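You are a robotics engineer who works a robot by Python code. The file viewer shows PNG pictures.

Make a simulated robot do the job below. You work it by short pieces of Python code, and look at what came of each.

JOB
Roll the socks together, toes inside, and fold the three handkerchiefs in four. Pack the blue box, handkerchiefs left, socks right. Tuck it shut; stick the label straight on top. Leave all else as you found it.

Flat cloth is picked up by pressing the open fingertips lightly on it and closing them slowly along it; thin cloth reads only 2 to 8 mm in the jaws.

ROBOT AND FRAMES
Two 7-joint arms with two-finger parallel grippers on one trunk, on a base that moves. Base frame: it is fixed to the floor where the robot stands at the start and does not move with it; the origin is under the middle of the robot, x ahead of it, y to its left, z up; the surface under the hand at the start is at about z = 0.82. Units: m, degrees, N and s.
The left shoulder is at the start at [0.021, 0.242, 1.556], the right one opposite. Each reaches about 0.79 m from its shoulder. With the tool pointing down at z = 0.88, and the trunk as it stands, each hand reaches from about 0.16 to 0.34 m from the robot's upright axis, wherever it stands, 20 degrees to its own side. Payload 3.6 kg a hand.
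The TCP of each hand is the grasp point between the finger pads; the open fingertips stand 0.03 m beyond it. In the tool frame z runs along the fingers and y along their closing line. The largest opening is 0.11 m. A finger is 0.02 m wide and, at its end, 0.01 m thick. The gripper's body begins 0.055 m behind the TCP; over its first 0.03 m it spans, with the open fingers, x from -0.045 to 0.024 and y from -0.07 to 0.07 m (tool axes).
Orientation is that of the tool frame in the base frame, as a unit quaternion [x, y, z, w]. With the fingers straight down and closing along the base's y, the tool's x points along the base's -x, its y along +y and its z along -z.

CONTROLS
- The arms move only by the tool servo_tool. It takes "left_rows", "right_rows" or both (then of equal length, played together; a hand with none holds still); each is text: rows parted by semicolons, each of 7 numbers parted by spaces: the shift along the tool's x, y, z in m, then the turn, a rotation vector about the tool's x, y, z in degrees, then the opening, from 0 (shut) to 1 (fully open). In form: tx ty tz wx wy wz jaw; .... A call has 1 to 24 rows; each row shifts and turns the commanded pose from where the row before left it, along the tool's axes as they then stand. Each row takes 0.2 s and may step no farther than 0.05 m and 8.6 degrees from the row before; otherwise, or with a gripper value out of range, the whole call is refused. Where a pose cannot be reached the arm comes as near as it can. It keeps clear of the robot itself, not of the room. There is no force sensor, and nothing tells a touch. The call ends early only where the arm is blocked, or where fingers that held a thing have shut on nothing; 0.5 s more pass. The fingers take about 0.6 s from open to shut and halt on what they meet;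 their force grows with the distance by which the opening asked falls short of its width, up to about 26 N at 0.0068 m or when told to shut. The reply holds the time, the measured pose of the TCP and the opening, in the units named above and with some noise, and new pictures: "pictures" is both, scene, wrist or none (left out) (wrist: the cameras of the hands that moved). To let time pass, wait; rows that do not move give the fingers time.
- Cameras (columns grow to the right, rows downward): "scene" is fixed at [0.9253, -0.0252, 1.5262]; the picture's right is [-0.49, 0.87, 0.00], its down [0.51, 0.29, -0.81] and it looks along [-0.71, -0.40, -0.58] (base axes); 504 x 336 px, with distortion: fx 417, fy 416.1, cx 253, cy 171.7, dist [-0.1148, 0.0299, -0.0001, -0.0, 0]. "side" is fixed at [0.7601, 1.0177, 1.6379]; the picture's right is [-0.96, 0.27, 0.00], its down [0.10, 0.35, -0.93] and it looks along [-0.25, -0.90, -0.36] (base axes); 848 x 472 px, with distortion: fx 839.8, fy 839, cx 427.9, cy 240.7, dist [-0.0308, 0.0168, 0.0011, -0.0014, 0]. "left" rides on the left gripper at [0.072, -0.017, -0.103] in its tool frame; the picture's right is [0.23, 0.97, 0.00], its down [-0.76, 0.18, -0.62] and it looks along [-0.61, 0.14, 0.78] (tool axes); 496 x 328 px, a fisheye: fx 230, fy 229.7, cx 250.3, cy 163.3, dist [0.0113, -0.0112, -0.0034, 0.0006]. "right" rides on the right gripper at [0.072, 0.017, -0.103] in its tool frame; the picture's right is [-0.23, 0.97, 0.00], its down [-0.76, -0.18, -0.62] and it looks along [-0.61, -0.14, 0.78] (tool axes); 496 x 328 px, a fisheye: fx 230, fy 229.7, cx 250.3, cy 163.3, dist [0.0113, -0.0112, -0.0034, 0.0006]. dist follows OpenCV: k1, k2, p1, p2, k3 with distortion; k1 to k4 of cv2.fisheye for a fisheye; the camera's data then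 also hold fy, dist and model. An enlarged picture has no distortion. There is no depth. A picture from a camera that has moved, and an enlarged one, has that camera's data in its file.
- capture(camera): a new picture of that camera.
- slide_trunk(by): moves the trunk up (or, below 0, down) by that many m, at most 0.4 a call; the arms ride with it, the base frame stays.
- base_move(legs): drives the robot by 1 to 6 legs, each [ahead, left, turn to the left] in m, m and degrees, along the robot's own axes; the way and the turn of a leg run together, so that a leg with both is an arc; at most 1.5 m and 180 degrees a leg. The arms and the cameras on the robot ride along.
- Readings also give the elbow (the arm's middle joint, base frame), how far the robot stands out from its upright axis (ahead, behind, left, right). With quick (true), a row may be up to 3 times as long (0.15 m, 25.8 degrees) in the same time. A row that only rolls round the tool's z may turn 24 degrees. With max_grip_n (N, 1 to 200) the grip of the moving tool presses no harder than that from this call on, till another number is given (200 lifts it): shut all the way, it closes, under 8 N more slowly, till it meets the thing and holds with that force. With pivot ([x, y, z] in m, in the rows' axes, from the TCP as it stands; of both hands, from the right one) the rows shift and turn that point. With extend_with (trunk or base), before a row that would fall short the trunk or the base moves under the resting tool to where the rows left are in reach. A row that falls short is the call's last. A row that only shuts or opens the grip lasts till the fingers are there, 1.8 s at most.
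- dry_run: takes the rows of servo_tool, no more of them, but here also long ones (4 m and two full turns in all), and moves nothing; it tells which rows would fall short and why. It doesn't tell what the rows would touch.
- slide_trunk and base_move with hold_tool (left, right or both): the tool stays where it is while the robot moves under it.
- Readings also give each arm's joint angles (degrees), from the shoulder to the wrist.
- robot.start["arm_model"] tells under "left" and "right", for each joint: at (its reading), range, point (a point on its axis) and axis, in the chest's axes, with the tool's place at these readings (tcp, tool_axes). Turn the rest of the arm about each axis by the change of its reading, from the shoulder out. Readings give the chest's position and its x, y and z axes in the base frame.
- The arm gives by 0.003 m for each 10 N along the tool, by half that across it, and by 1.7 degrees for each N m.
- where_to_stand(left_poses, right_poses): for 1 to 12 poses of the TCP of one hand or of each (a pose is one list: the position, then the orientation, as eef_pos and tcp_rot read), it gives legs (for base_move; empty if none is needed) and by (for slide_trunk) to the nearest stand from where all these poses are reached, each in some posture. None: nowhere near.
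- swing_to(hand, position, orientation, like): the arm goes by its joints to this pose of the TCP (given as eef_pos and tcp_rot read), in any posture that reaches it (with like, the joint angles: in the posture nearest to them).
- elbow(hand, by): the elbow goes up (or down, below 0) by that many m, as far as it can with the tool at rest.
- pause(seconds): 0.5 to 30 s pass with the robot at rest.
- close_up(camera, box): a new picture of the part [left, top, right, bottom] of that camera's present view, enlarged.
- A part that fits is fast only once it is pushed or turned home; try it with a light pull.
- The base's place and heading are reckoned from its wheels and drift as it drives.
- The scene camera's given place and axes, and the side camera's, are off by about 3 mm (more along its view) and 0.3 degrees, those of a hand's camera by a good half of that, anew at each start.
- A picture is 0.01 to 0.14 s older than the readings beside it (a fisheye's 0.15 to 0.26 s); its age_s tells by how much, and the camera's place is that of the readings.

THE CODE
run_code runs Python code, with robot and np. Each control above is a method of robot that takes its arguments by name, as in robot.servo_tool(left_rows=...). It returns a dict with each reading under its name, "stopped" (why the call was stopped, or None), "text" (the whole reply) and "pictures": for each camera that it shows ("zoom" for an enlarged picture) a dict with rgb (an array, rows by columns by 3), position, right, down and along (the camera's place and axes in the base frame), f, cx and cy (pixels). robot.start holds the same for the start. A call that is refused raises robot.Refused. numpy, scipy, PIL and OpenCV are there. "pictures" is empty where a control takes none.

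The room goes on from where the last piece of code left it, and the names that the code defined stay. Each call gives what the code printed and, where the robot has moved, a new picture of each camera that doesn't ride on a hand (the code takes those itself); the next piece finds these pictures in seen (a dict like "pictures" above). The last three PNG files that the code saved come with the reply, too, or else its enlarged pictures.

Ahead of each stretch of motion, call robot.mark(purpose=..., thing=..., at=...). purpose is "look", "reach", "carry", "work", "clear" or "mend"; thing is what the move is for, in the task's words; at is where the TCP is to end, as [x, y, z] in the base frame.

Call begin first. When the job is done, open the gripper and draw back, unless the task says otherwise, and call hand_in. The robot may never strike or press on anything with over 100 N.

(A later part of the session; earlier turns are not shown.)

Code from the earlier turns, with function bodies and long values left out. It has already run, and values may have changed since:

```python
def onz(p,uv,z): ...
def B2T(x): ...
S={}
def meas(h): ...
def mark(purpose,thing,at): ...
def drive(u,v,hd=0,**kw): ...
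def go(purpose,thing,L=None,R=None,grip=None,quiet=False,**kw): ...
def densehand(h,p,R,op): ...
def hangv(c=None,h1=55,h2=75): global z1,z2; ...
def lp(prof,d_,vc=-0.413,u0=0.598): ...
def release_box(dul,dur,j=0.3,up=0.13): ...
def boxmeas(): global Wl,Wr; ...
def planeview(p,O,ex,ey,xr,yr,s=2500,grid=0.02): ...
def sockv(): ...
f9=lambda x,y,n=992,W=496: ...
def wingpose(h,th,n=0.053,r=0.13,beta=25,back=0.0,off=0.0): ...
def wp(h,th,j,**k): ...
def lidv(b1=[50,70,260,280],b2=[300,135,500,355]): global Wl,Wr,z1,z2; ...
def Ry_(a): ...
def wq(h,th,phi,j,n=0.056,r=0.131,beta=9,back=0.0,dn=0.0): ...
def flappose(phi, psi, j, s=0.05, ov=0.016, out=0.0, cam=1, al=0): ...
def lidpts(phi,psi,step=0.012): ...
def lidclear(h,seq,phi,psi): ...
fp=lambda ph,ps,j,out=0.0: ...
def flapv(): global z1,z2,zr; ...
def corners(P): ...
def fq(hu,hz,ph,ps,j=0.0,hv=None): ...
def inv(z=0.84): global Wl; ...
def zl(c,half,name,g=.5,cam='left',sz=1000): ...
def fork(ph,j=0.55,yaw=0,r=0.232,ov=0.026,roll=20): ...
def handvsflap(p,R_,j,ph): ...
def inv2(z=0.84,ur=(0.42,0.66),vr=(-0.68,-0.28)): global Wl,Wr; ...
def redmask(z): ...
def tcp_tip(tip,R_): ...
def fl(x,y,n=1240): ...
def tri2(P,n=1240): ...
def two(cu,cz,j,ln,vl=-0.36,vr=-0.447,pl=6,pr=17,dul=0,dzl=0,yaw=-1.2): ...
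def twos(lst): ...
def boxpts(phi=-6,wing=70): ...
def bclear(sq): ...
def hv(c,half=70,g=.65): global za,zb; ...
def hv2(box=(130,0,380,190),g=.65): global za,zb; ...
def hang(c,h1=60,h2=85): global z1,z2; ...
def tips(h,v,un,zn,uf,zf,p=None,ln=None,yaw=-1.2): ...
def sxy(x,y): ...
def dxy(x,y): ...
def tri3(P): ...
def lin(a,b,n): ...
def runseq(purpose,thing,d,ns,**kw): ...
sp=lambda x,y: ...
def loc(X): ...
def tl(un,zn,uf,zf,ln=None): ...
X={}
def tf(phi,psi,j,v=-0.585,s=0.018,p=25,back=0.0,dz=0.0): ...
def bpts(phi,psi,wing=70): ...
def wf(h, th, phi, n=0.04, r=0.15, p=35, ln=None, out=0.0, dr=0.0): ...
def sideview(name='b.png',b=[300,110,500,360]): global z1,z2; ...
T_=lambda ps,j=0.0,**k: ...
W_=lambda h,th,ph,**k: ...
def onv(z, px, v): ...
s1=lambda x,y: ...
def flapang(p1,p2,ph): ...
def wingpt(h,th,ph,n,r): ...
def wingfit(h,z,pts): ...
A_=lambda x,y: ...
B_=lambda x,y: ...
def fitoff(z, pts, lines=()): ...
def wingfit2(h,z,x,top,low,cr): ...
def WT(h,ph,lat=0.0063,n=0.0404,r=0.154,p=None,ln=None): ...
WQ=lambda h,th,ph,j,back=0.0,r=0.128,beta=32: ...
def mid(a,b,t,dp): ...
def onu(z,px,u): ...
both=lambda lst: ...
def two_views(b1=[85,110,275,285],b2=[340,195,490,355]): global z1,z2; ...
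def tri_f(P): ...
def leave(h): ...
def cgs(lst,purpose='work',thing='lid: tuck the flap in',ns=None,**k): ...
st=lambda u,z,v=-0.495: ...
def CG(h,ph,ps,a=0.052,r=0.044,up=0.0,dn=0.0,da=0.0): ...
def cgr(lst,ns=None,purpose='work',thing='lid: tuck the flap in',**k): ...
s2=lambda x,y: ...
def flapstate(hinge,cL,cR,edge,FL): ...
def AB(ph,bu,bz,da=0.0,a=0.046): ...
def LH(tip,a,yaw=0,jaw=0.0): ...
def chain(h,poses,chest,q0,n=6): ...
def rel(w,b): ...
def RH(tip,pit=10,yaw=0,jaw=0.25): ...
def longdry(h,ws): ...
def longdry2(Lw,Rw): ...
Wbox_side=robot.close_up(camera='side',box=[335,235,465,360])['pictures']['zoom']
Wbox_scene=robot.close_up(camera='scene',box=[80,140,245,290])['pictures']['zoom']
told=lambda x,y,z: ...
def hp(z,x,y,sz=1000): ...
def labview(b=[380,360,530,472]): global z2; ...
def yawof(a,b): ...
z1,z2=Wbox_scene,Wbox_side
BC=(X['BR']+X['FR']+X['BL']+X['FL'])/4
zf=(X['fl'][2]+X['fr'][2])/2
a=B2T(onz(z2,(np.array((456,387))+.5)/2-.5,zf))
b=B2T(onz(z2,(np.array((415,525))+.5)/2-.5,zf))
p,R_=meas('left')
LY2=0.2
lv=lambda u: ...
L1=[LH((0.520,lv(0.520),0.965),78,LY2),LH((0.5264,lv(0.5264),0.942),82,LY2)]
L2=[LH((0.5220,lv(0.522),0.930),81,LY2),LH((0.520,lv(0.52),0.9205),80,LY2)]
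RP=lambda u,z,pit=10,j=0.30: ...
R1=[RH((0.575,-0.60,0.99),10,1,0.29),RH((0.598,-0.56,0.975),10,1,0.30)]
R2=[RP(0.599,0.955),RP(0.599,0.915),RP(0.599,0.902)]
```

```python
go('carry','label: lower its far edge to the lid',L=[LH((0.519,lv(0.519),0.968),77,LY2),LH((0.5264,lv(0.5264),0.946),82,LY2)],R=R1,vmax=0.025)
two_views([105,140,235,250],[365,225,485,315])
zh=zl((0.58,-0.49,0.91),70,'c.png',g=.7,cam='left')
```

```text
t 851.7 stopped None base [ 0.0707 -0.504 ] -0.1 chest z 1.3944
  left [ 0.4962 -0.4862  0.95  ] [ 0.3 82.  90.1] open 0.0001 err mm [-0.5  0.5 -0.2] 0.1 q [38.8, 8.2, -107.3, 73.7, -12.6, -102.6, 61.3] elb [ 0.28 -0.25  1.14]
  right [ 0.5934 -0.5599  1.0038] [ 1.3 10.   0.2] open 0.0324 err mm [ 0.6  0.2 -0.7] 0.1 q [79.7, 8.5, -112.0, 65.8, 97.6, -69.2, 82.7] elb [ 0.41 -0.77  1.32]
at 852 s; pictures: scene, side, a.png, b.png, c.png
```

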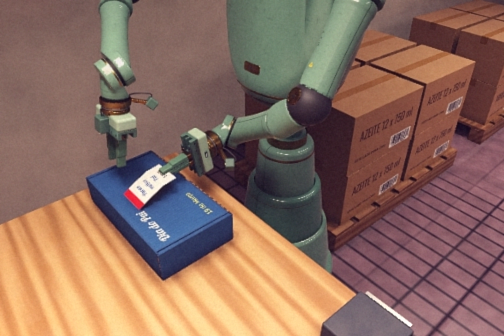

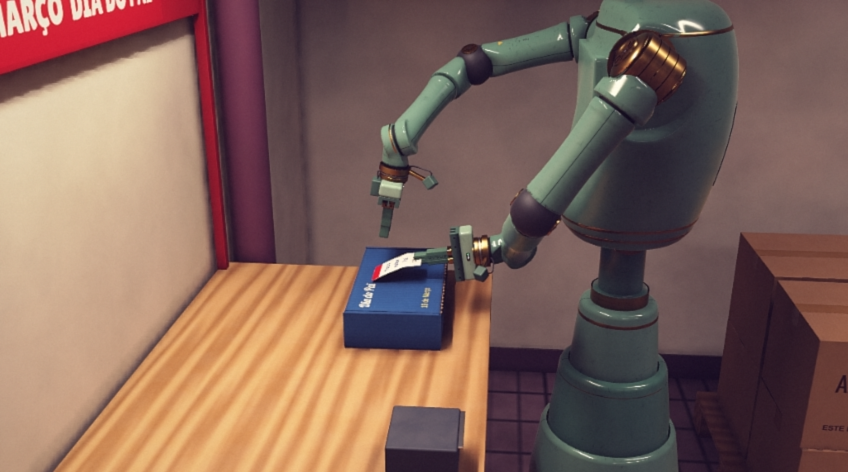

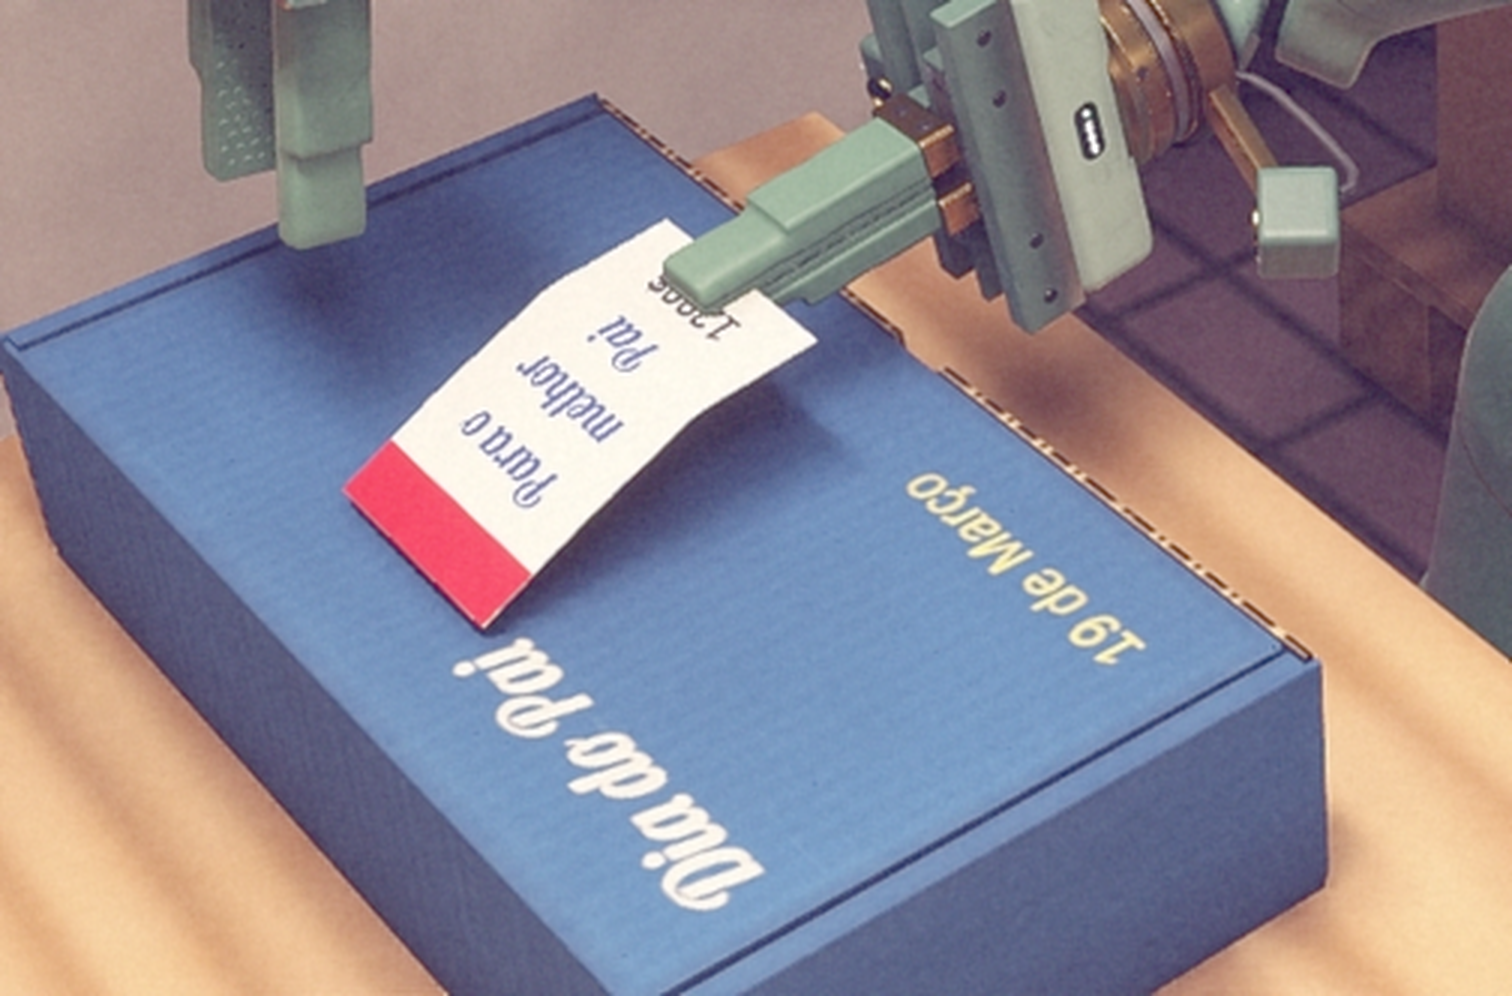

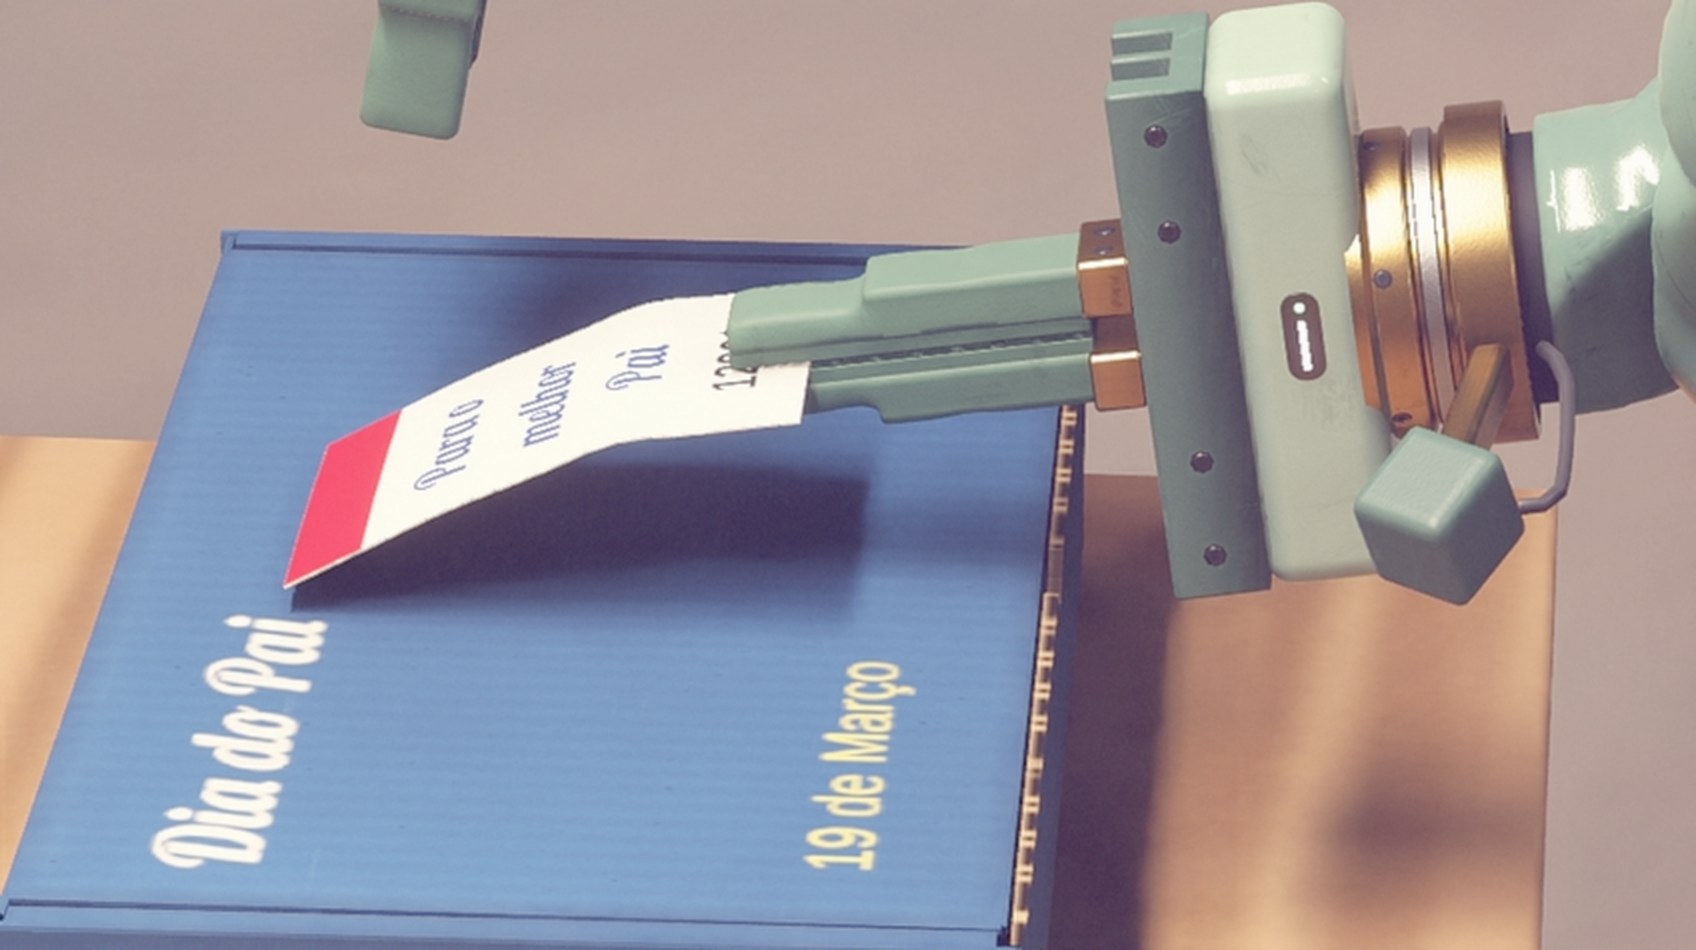

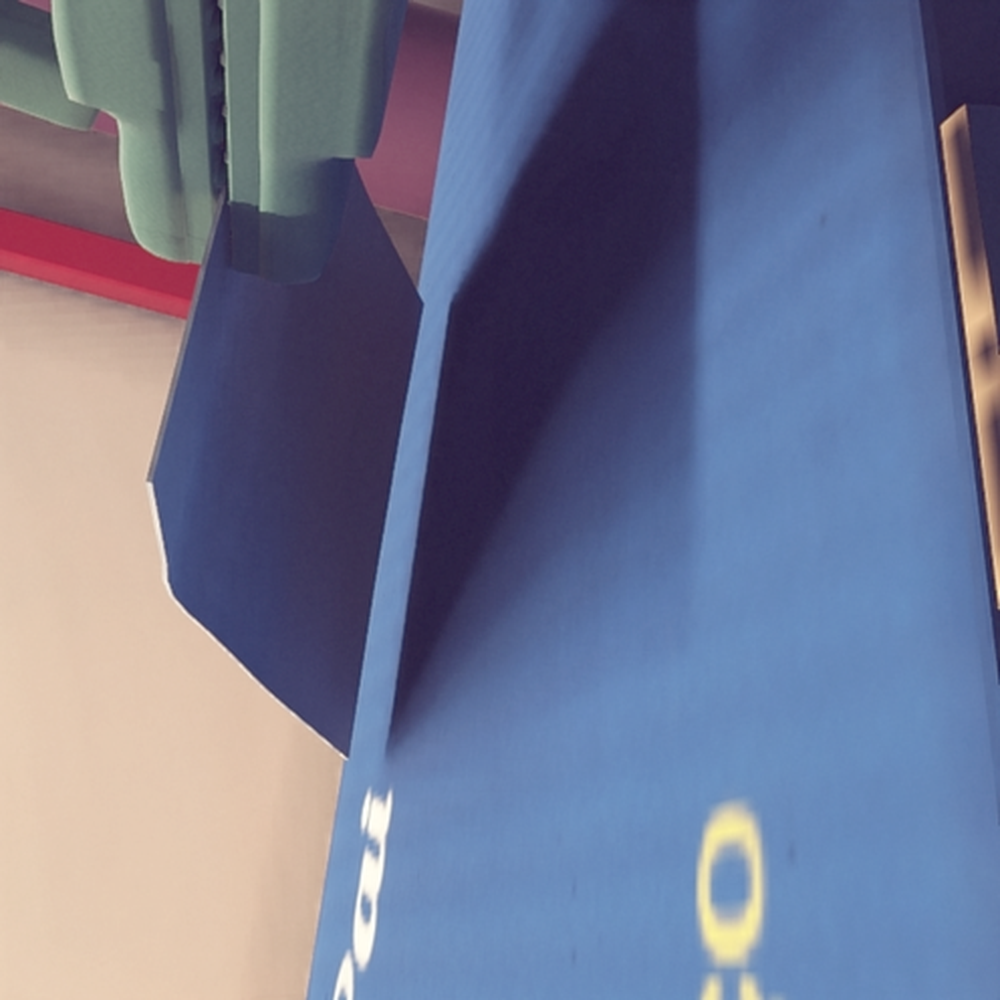

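```python
tri_f(dict(fl=((483,628),(284,586)),fr=((343,490),(328,445)),nl=((818,341),(802,424)),rtip=((325,247),(408,137))))
sc=lambda px,z:B2T(onz(z1,(np.array(px)+.5)/3-.5,z));sd=lambda px,z:B2T(onz(z2,(np.array(px)+.5)/2-.5,z))
zf=0.9045
print('scene: label',yawof(sc((343,490),zf),sc((483,628),zf))-90,'box back',yawof(sc((10,358),.899),sc((620,994),.899))-90,'box front',yawof(sc((606,100),.899),sc((1311,655),.899))-90)
print('side: label',yawof(sd((328,445),zf),sd((284,586),zf))-90,'box back',yawof(sd((224,250),.899),sd((2,880),.899))-90)
print('left edge',yawof(X['nl'],X['fl']))
p,R_=meas('right');print('right told outer tip',p+R_@[0,S['right_opening']/2+0.008,0.03])
```

```text
fl [ 0.6109 -0.4229  0.9049] [0.0009, 0.0009]
fr [ 0.612  -0.4998  0.9036] [0.0008, 0.0008]
nl [ 0.5047 -0.4256  0.9432] [0.0005, 0.0005]
rtip [ 0.596  -0.5173  0.9671] [0.0011, 0.0011]
scene: label 1.267793235099262 box back 1.6043442436646558 box front 1.0714379136360606
side: label 0.6181318385015544 box back 0.7569271286825909
left edge 1.488619383043911
right told outer tip [ 0.5981 -0.5356  0.9743]
at 852 s; pictures: none, as the robot has not moved
```

```python
rv=lambda u:-0.4810+0.019*(u-0.596)
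RP=lambda u,z,pit=10,j=0.30:RH((u,rv(u),z),pit,1.0,j)
go('carry','label: lay its far end on the lid',L=[LH((0.5260,lv(0.526),0.940),82,LY2)]+L2,R=[RP(0.597,0.962),RP(0.596,0.925)],n=8)
two_views([105,140,235,250],[365,225,485,315])
zh=zl((0.57,-0.49,0.91),70,'c.png',g=.7,cam='left')
```

```text
t 853.8 stopped None base [ 0.0707 -0.504 ] -0.1 chest z 1.3942
  left [ 0.4904 -0.4854  0.9256] [ 0.2 80.  90. ] open 0.0001 err mm [-0.1  1.5 -0.1] 0.0 q [37.7, 6.3, -109.3, 68.9, -11.9, -100.7, 63.8] elb [ 0.28 -0.26  1.14]
  right [ 0.5907 -0.4804  0.9539] [ 0.5  9.9 -0.5] open 0.0324 err mm [-0.   0.7 -0.6] 0.1 q [69.2, -10.0, -109.3, 38.3, 96.9, -67.8, 74.7] elb [ 0.38 -0.67  1.27]
at 854 s; pictures: scene, side, a.png, b.png, c.png
```

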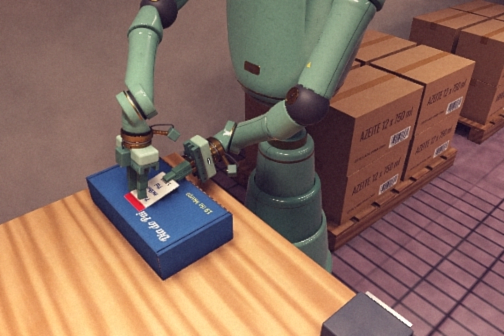

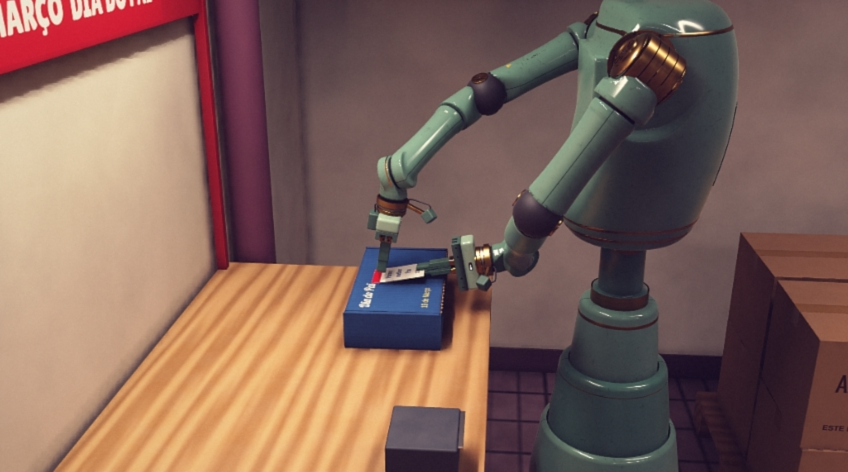

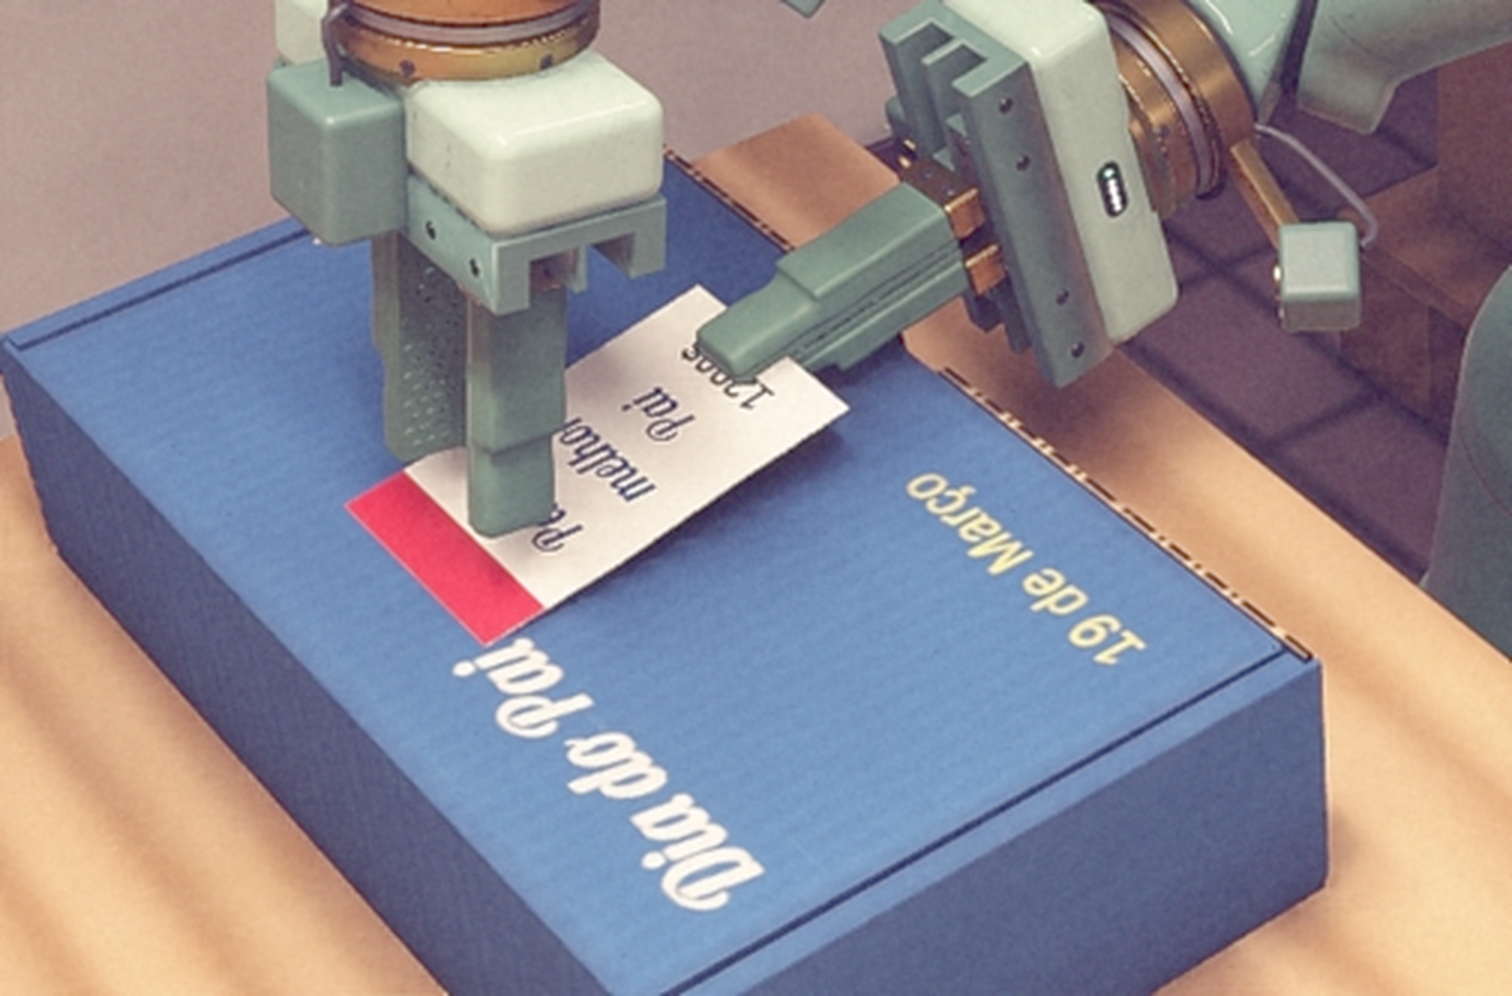

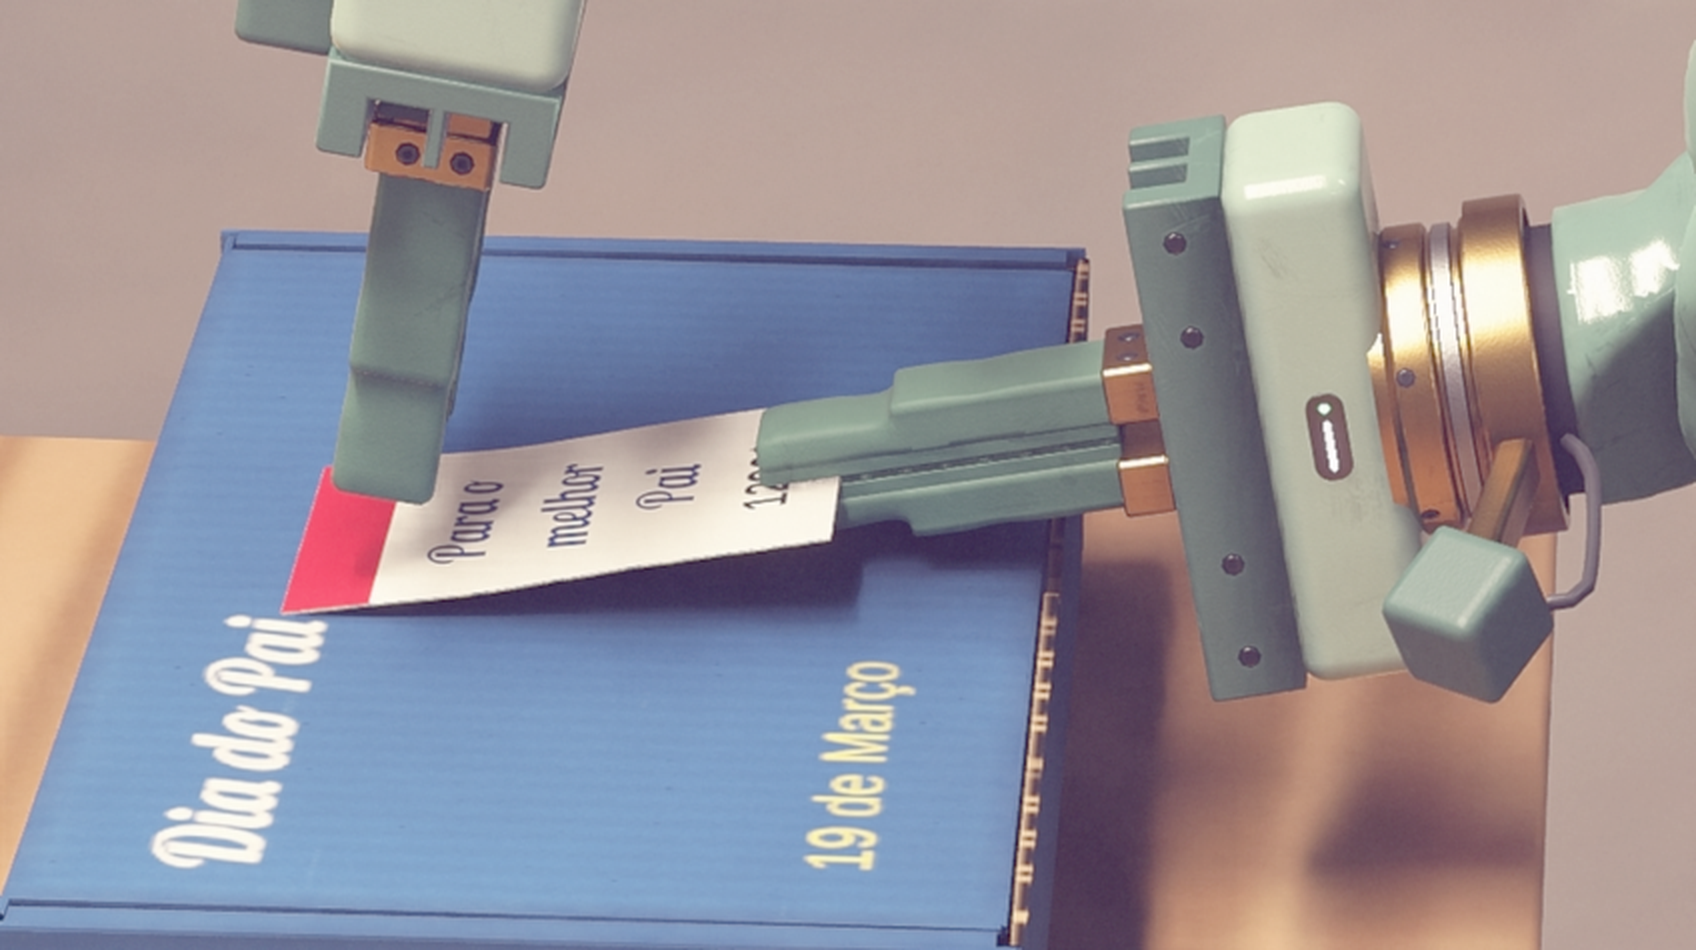

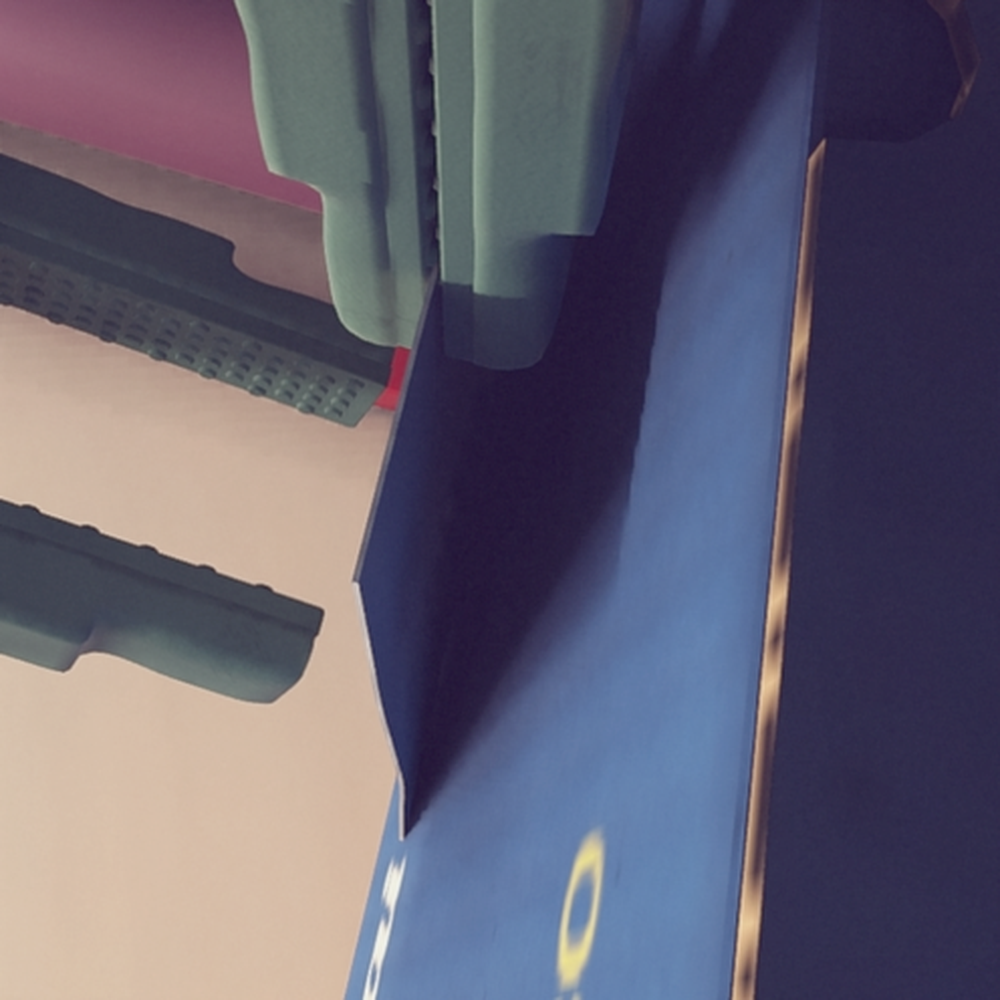

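```python
Lh=LH((0.5208,lv(0.5208),0.9195),80,LY2)
runseq('work','label: press its far end on the lid',dict(right=[RP(0.5955,0.910),RP(0.595,0.9035)],left=[Lh,Lh]),[2,3])
two_views([105,140,235,250],[365,225,485,315])
zh=zl((0.57,-0.49,0.91),50,'c.png',g=.6,cam='left')
```

```text
t 855.0 stopped None base [ 0.0707 -0.504 ] -0.1 chest z 1.3943
  left [ 0.4908 -0.4857  0.9248] [ 0.2 80.  89.9] open 0.0001 err mm [-0.4  1.1  0.1] 0.1 q [37.7, 6.2, -109.3, 68.4, -12.0, -100.3, 64.0] elb [ 0.28 -0.26  1.14]
  right [ 0.5905 -0.4808  0.9347] [ 1.3 10.   0.2] open 0.0322 err mm [0.7 0.3 1.7] 0.1 q [65.8, -13.0, -108.6, 30.3, 96.1, -65.6, 69.5] elb [ 0.37 -0.65  1.26]
at 855 s; pictures: scene, side, a.png, b.png, c.png
```

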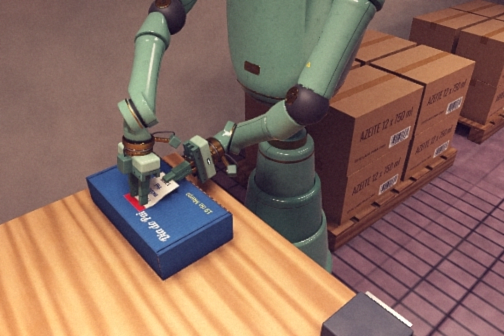

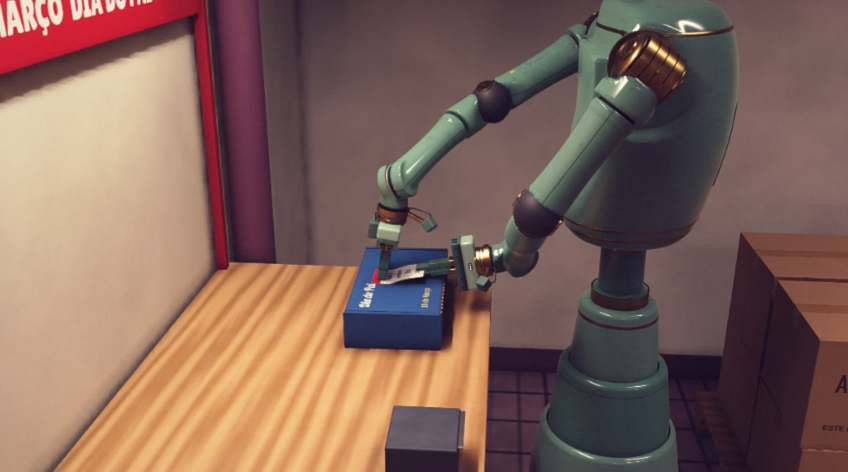

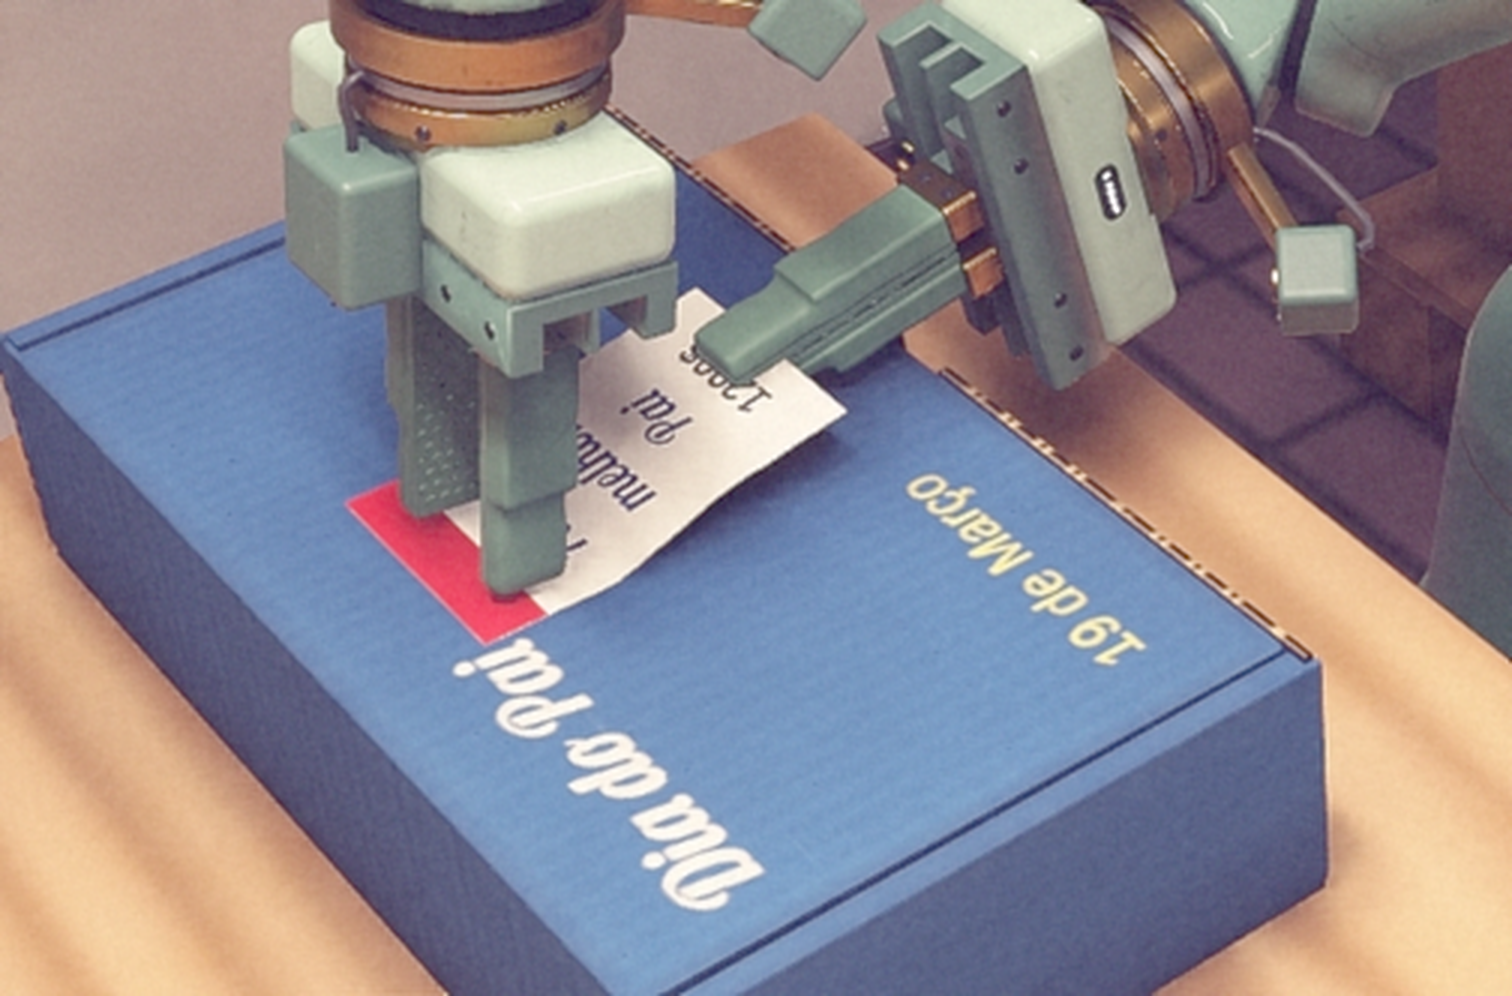

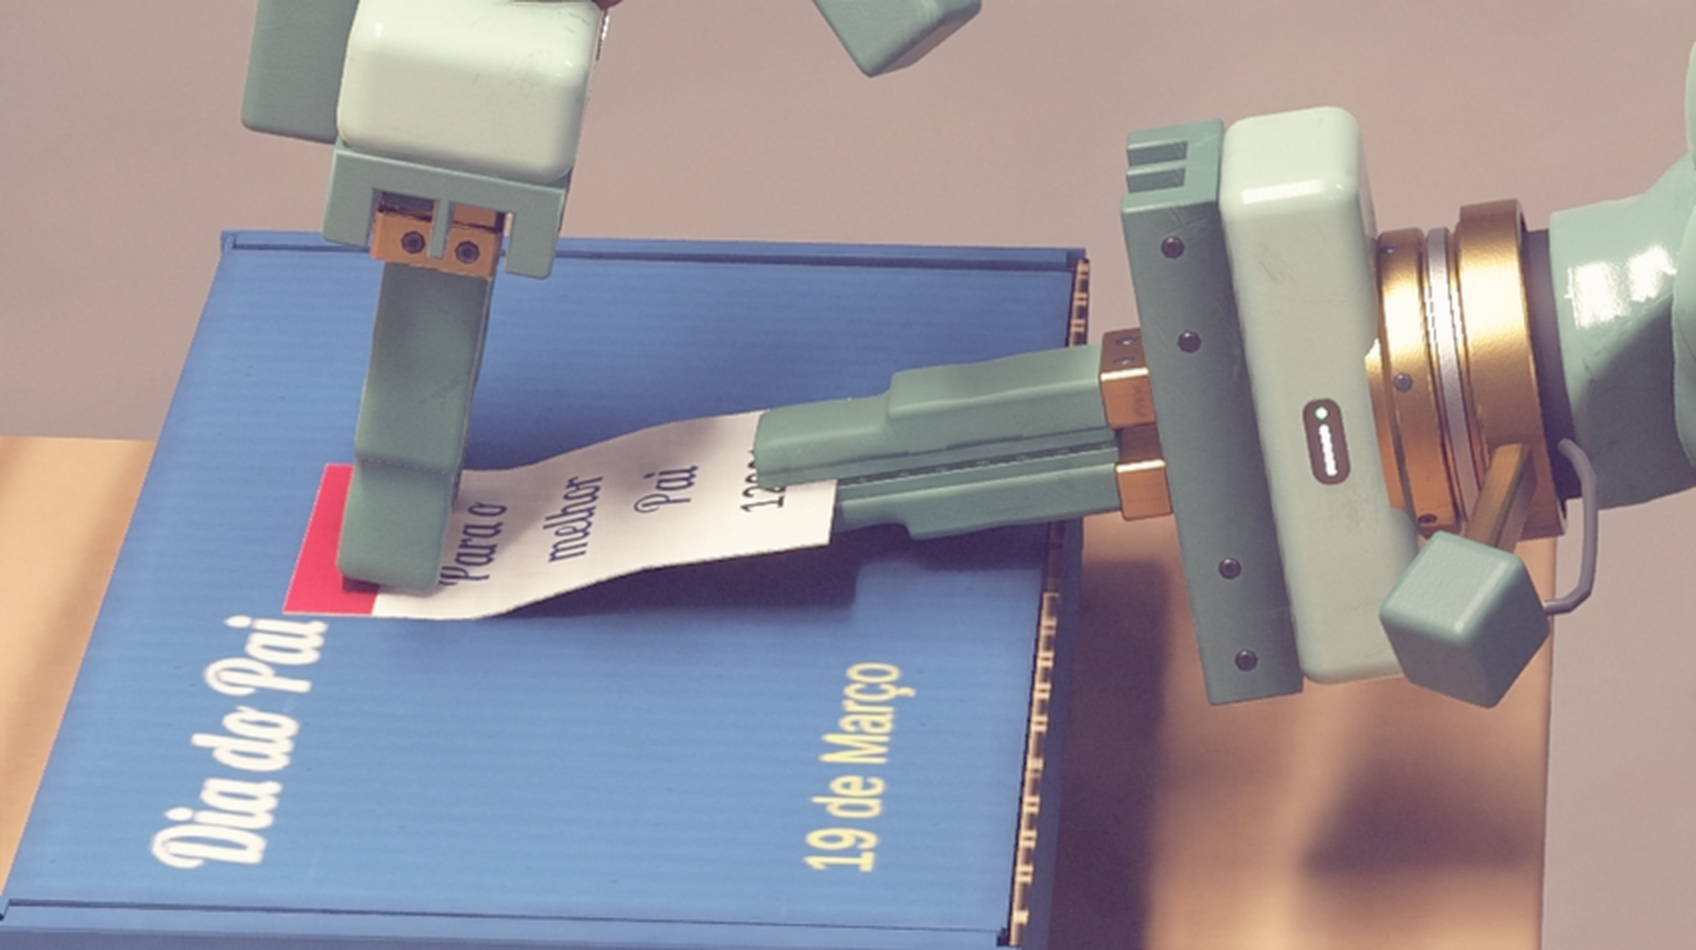

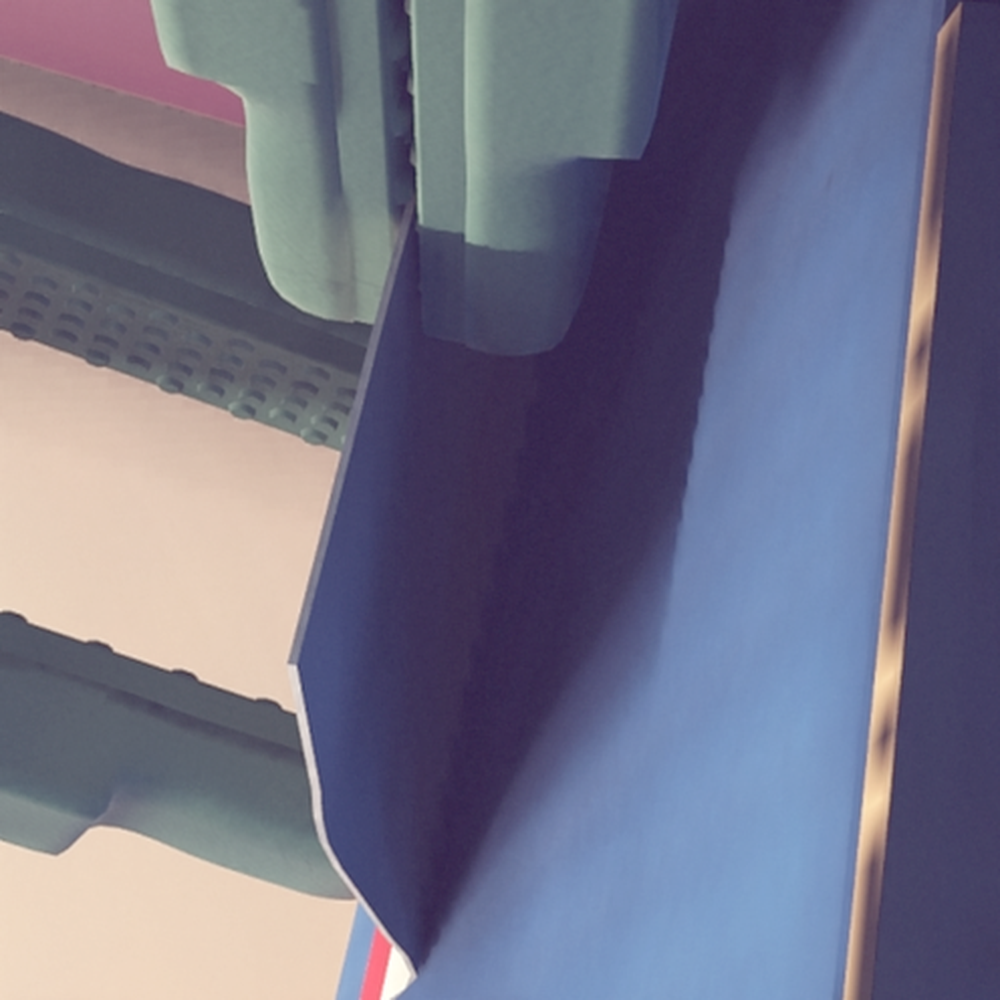

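```python
runseq('clear','label: let go of its near end',dict(left=[LH((0.5208,lv(0.5208),0.9200),80,LY2,0.07),LH((0.492,lv(0.492),0.9215),80,LY2,0.07),LH((0.475,lv(0.475),0.932),79,LY2,0.12)]),[3,4,2])
two_views([105,140,235,250],[365,225,485,315])
```

```text
t 857.5 stopped None base [ 0.0707 -0.504 ] -0.1 chest z 1.3942
  left [ 0.4451 -0.4866  0.9387] [ 0.2 79.1 90. ] open 0.0134 err mm [-0.5  1.1  1. ] 0.1 q [33.6, 9.8, -107.0, 79.3, -12.6, -107.8, 61.2] elb [ 0.26 -0.24  1.13]
  right [ 0.5901 -0.4806  0.9341] [1.2 9.9 0.1] open 0.0322 err mm [0.3 0.5 1.1] 0.1 q [65.6, -13.3, -108.4, 29.7, 96.2, -65.6, 69.1] elb [ 0.36 -0.65  1.26]
at 858 s; pictures: scene, side, a.png, b.png
```

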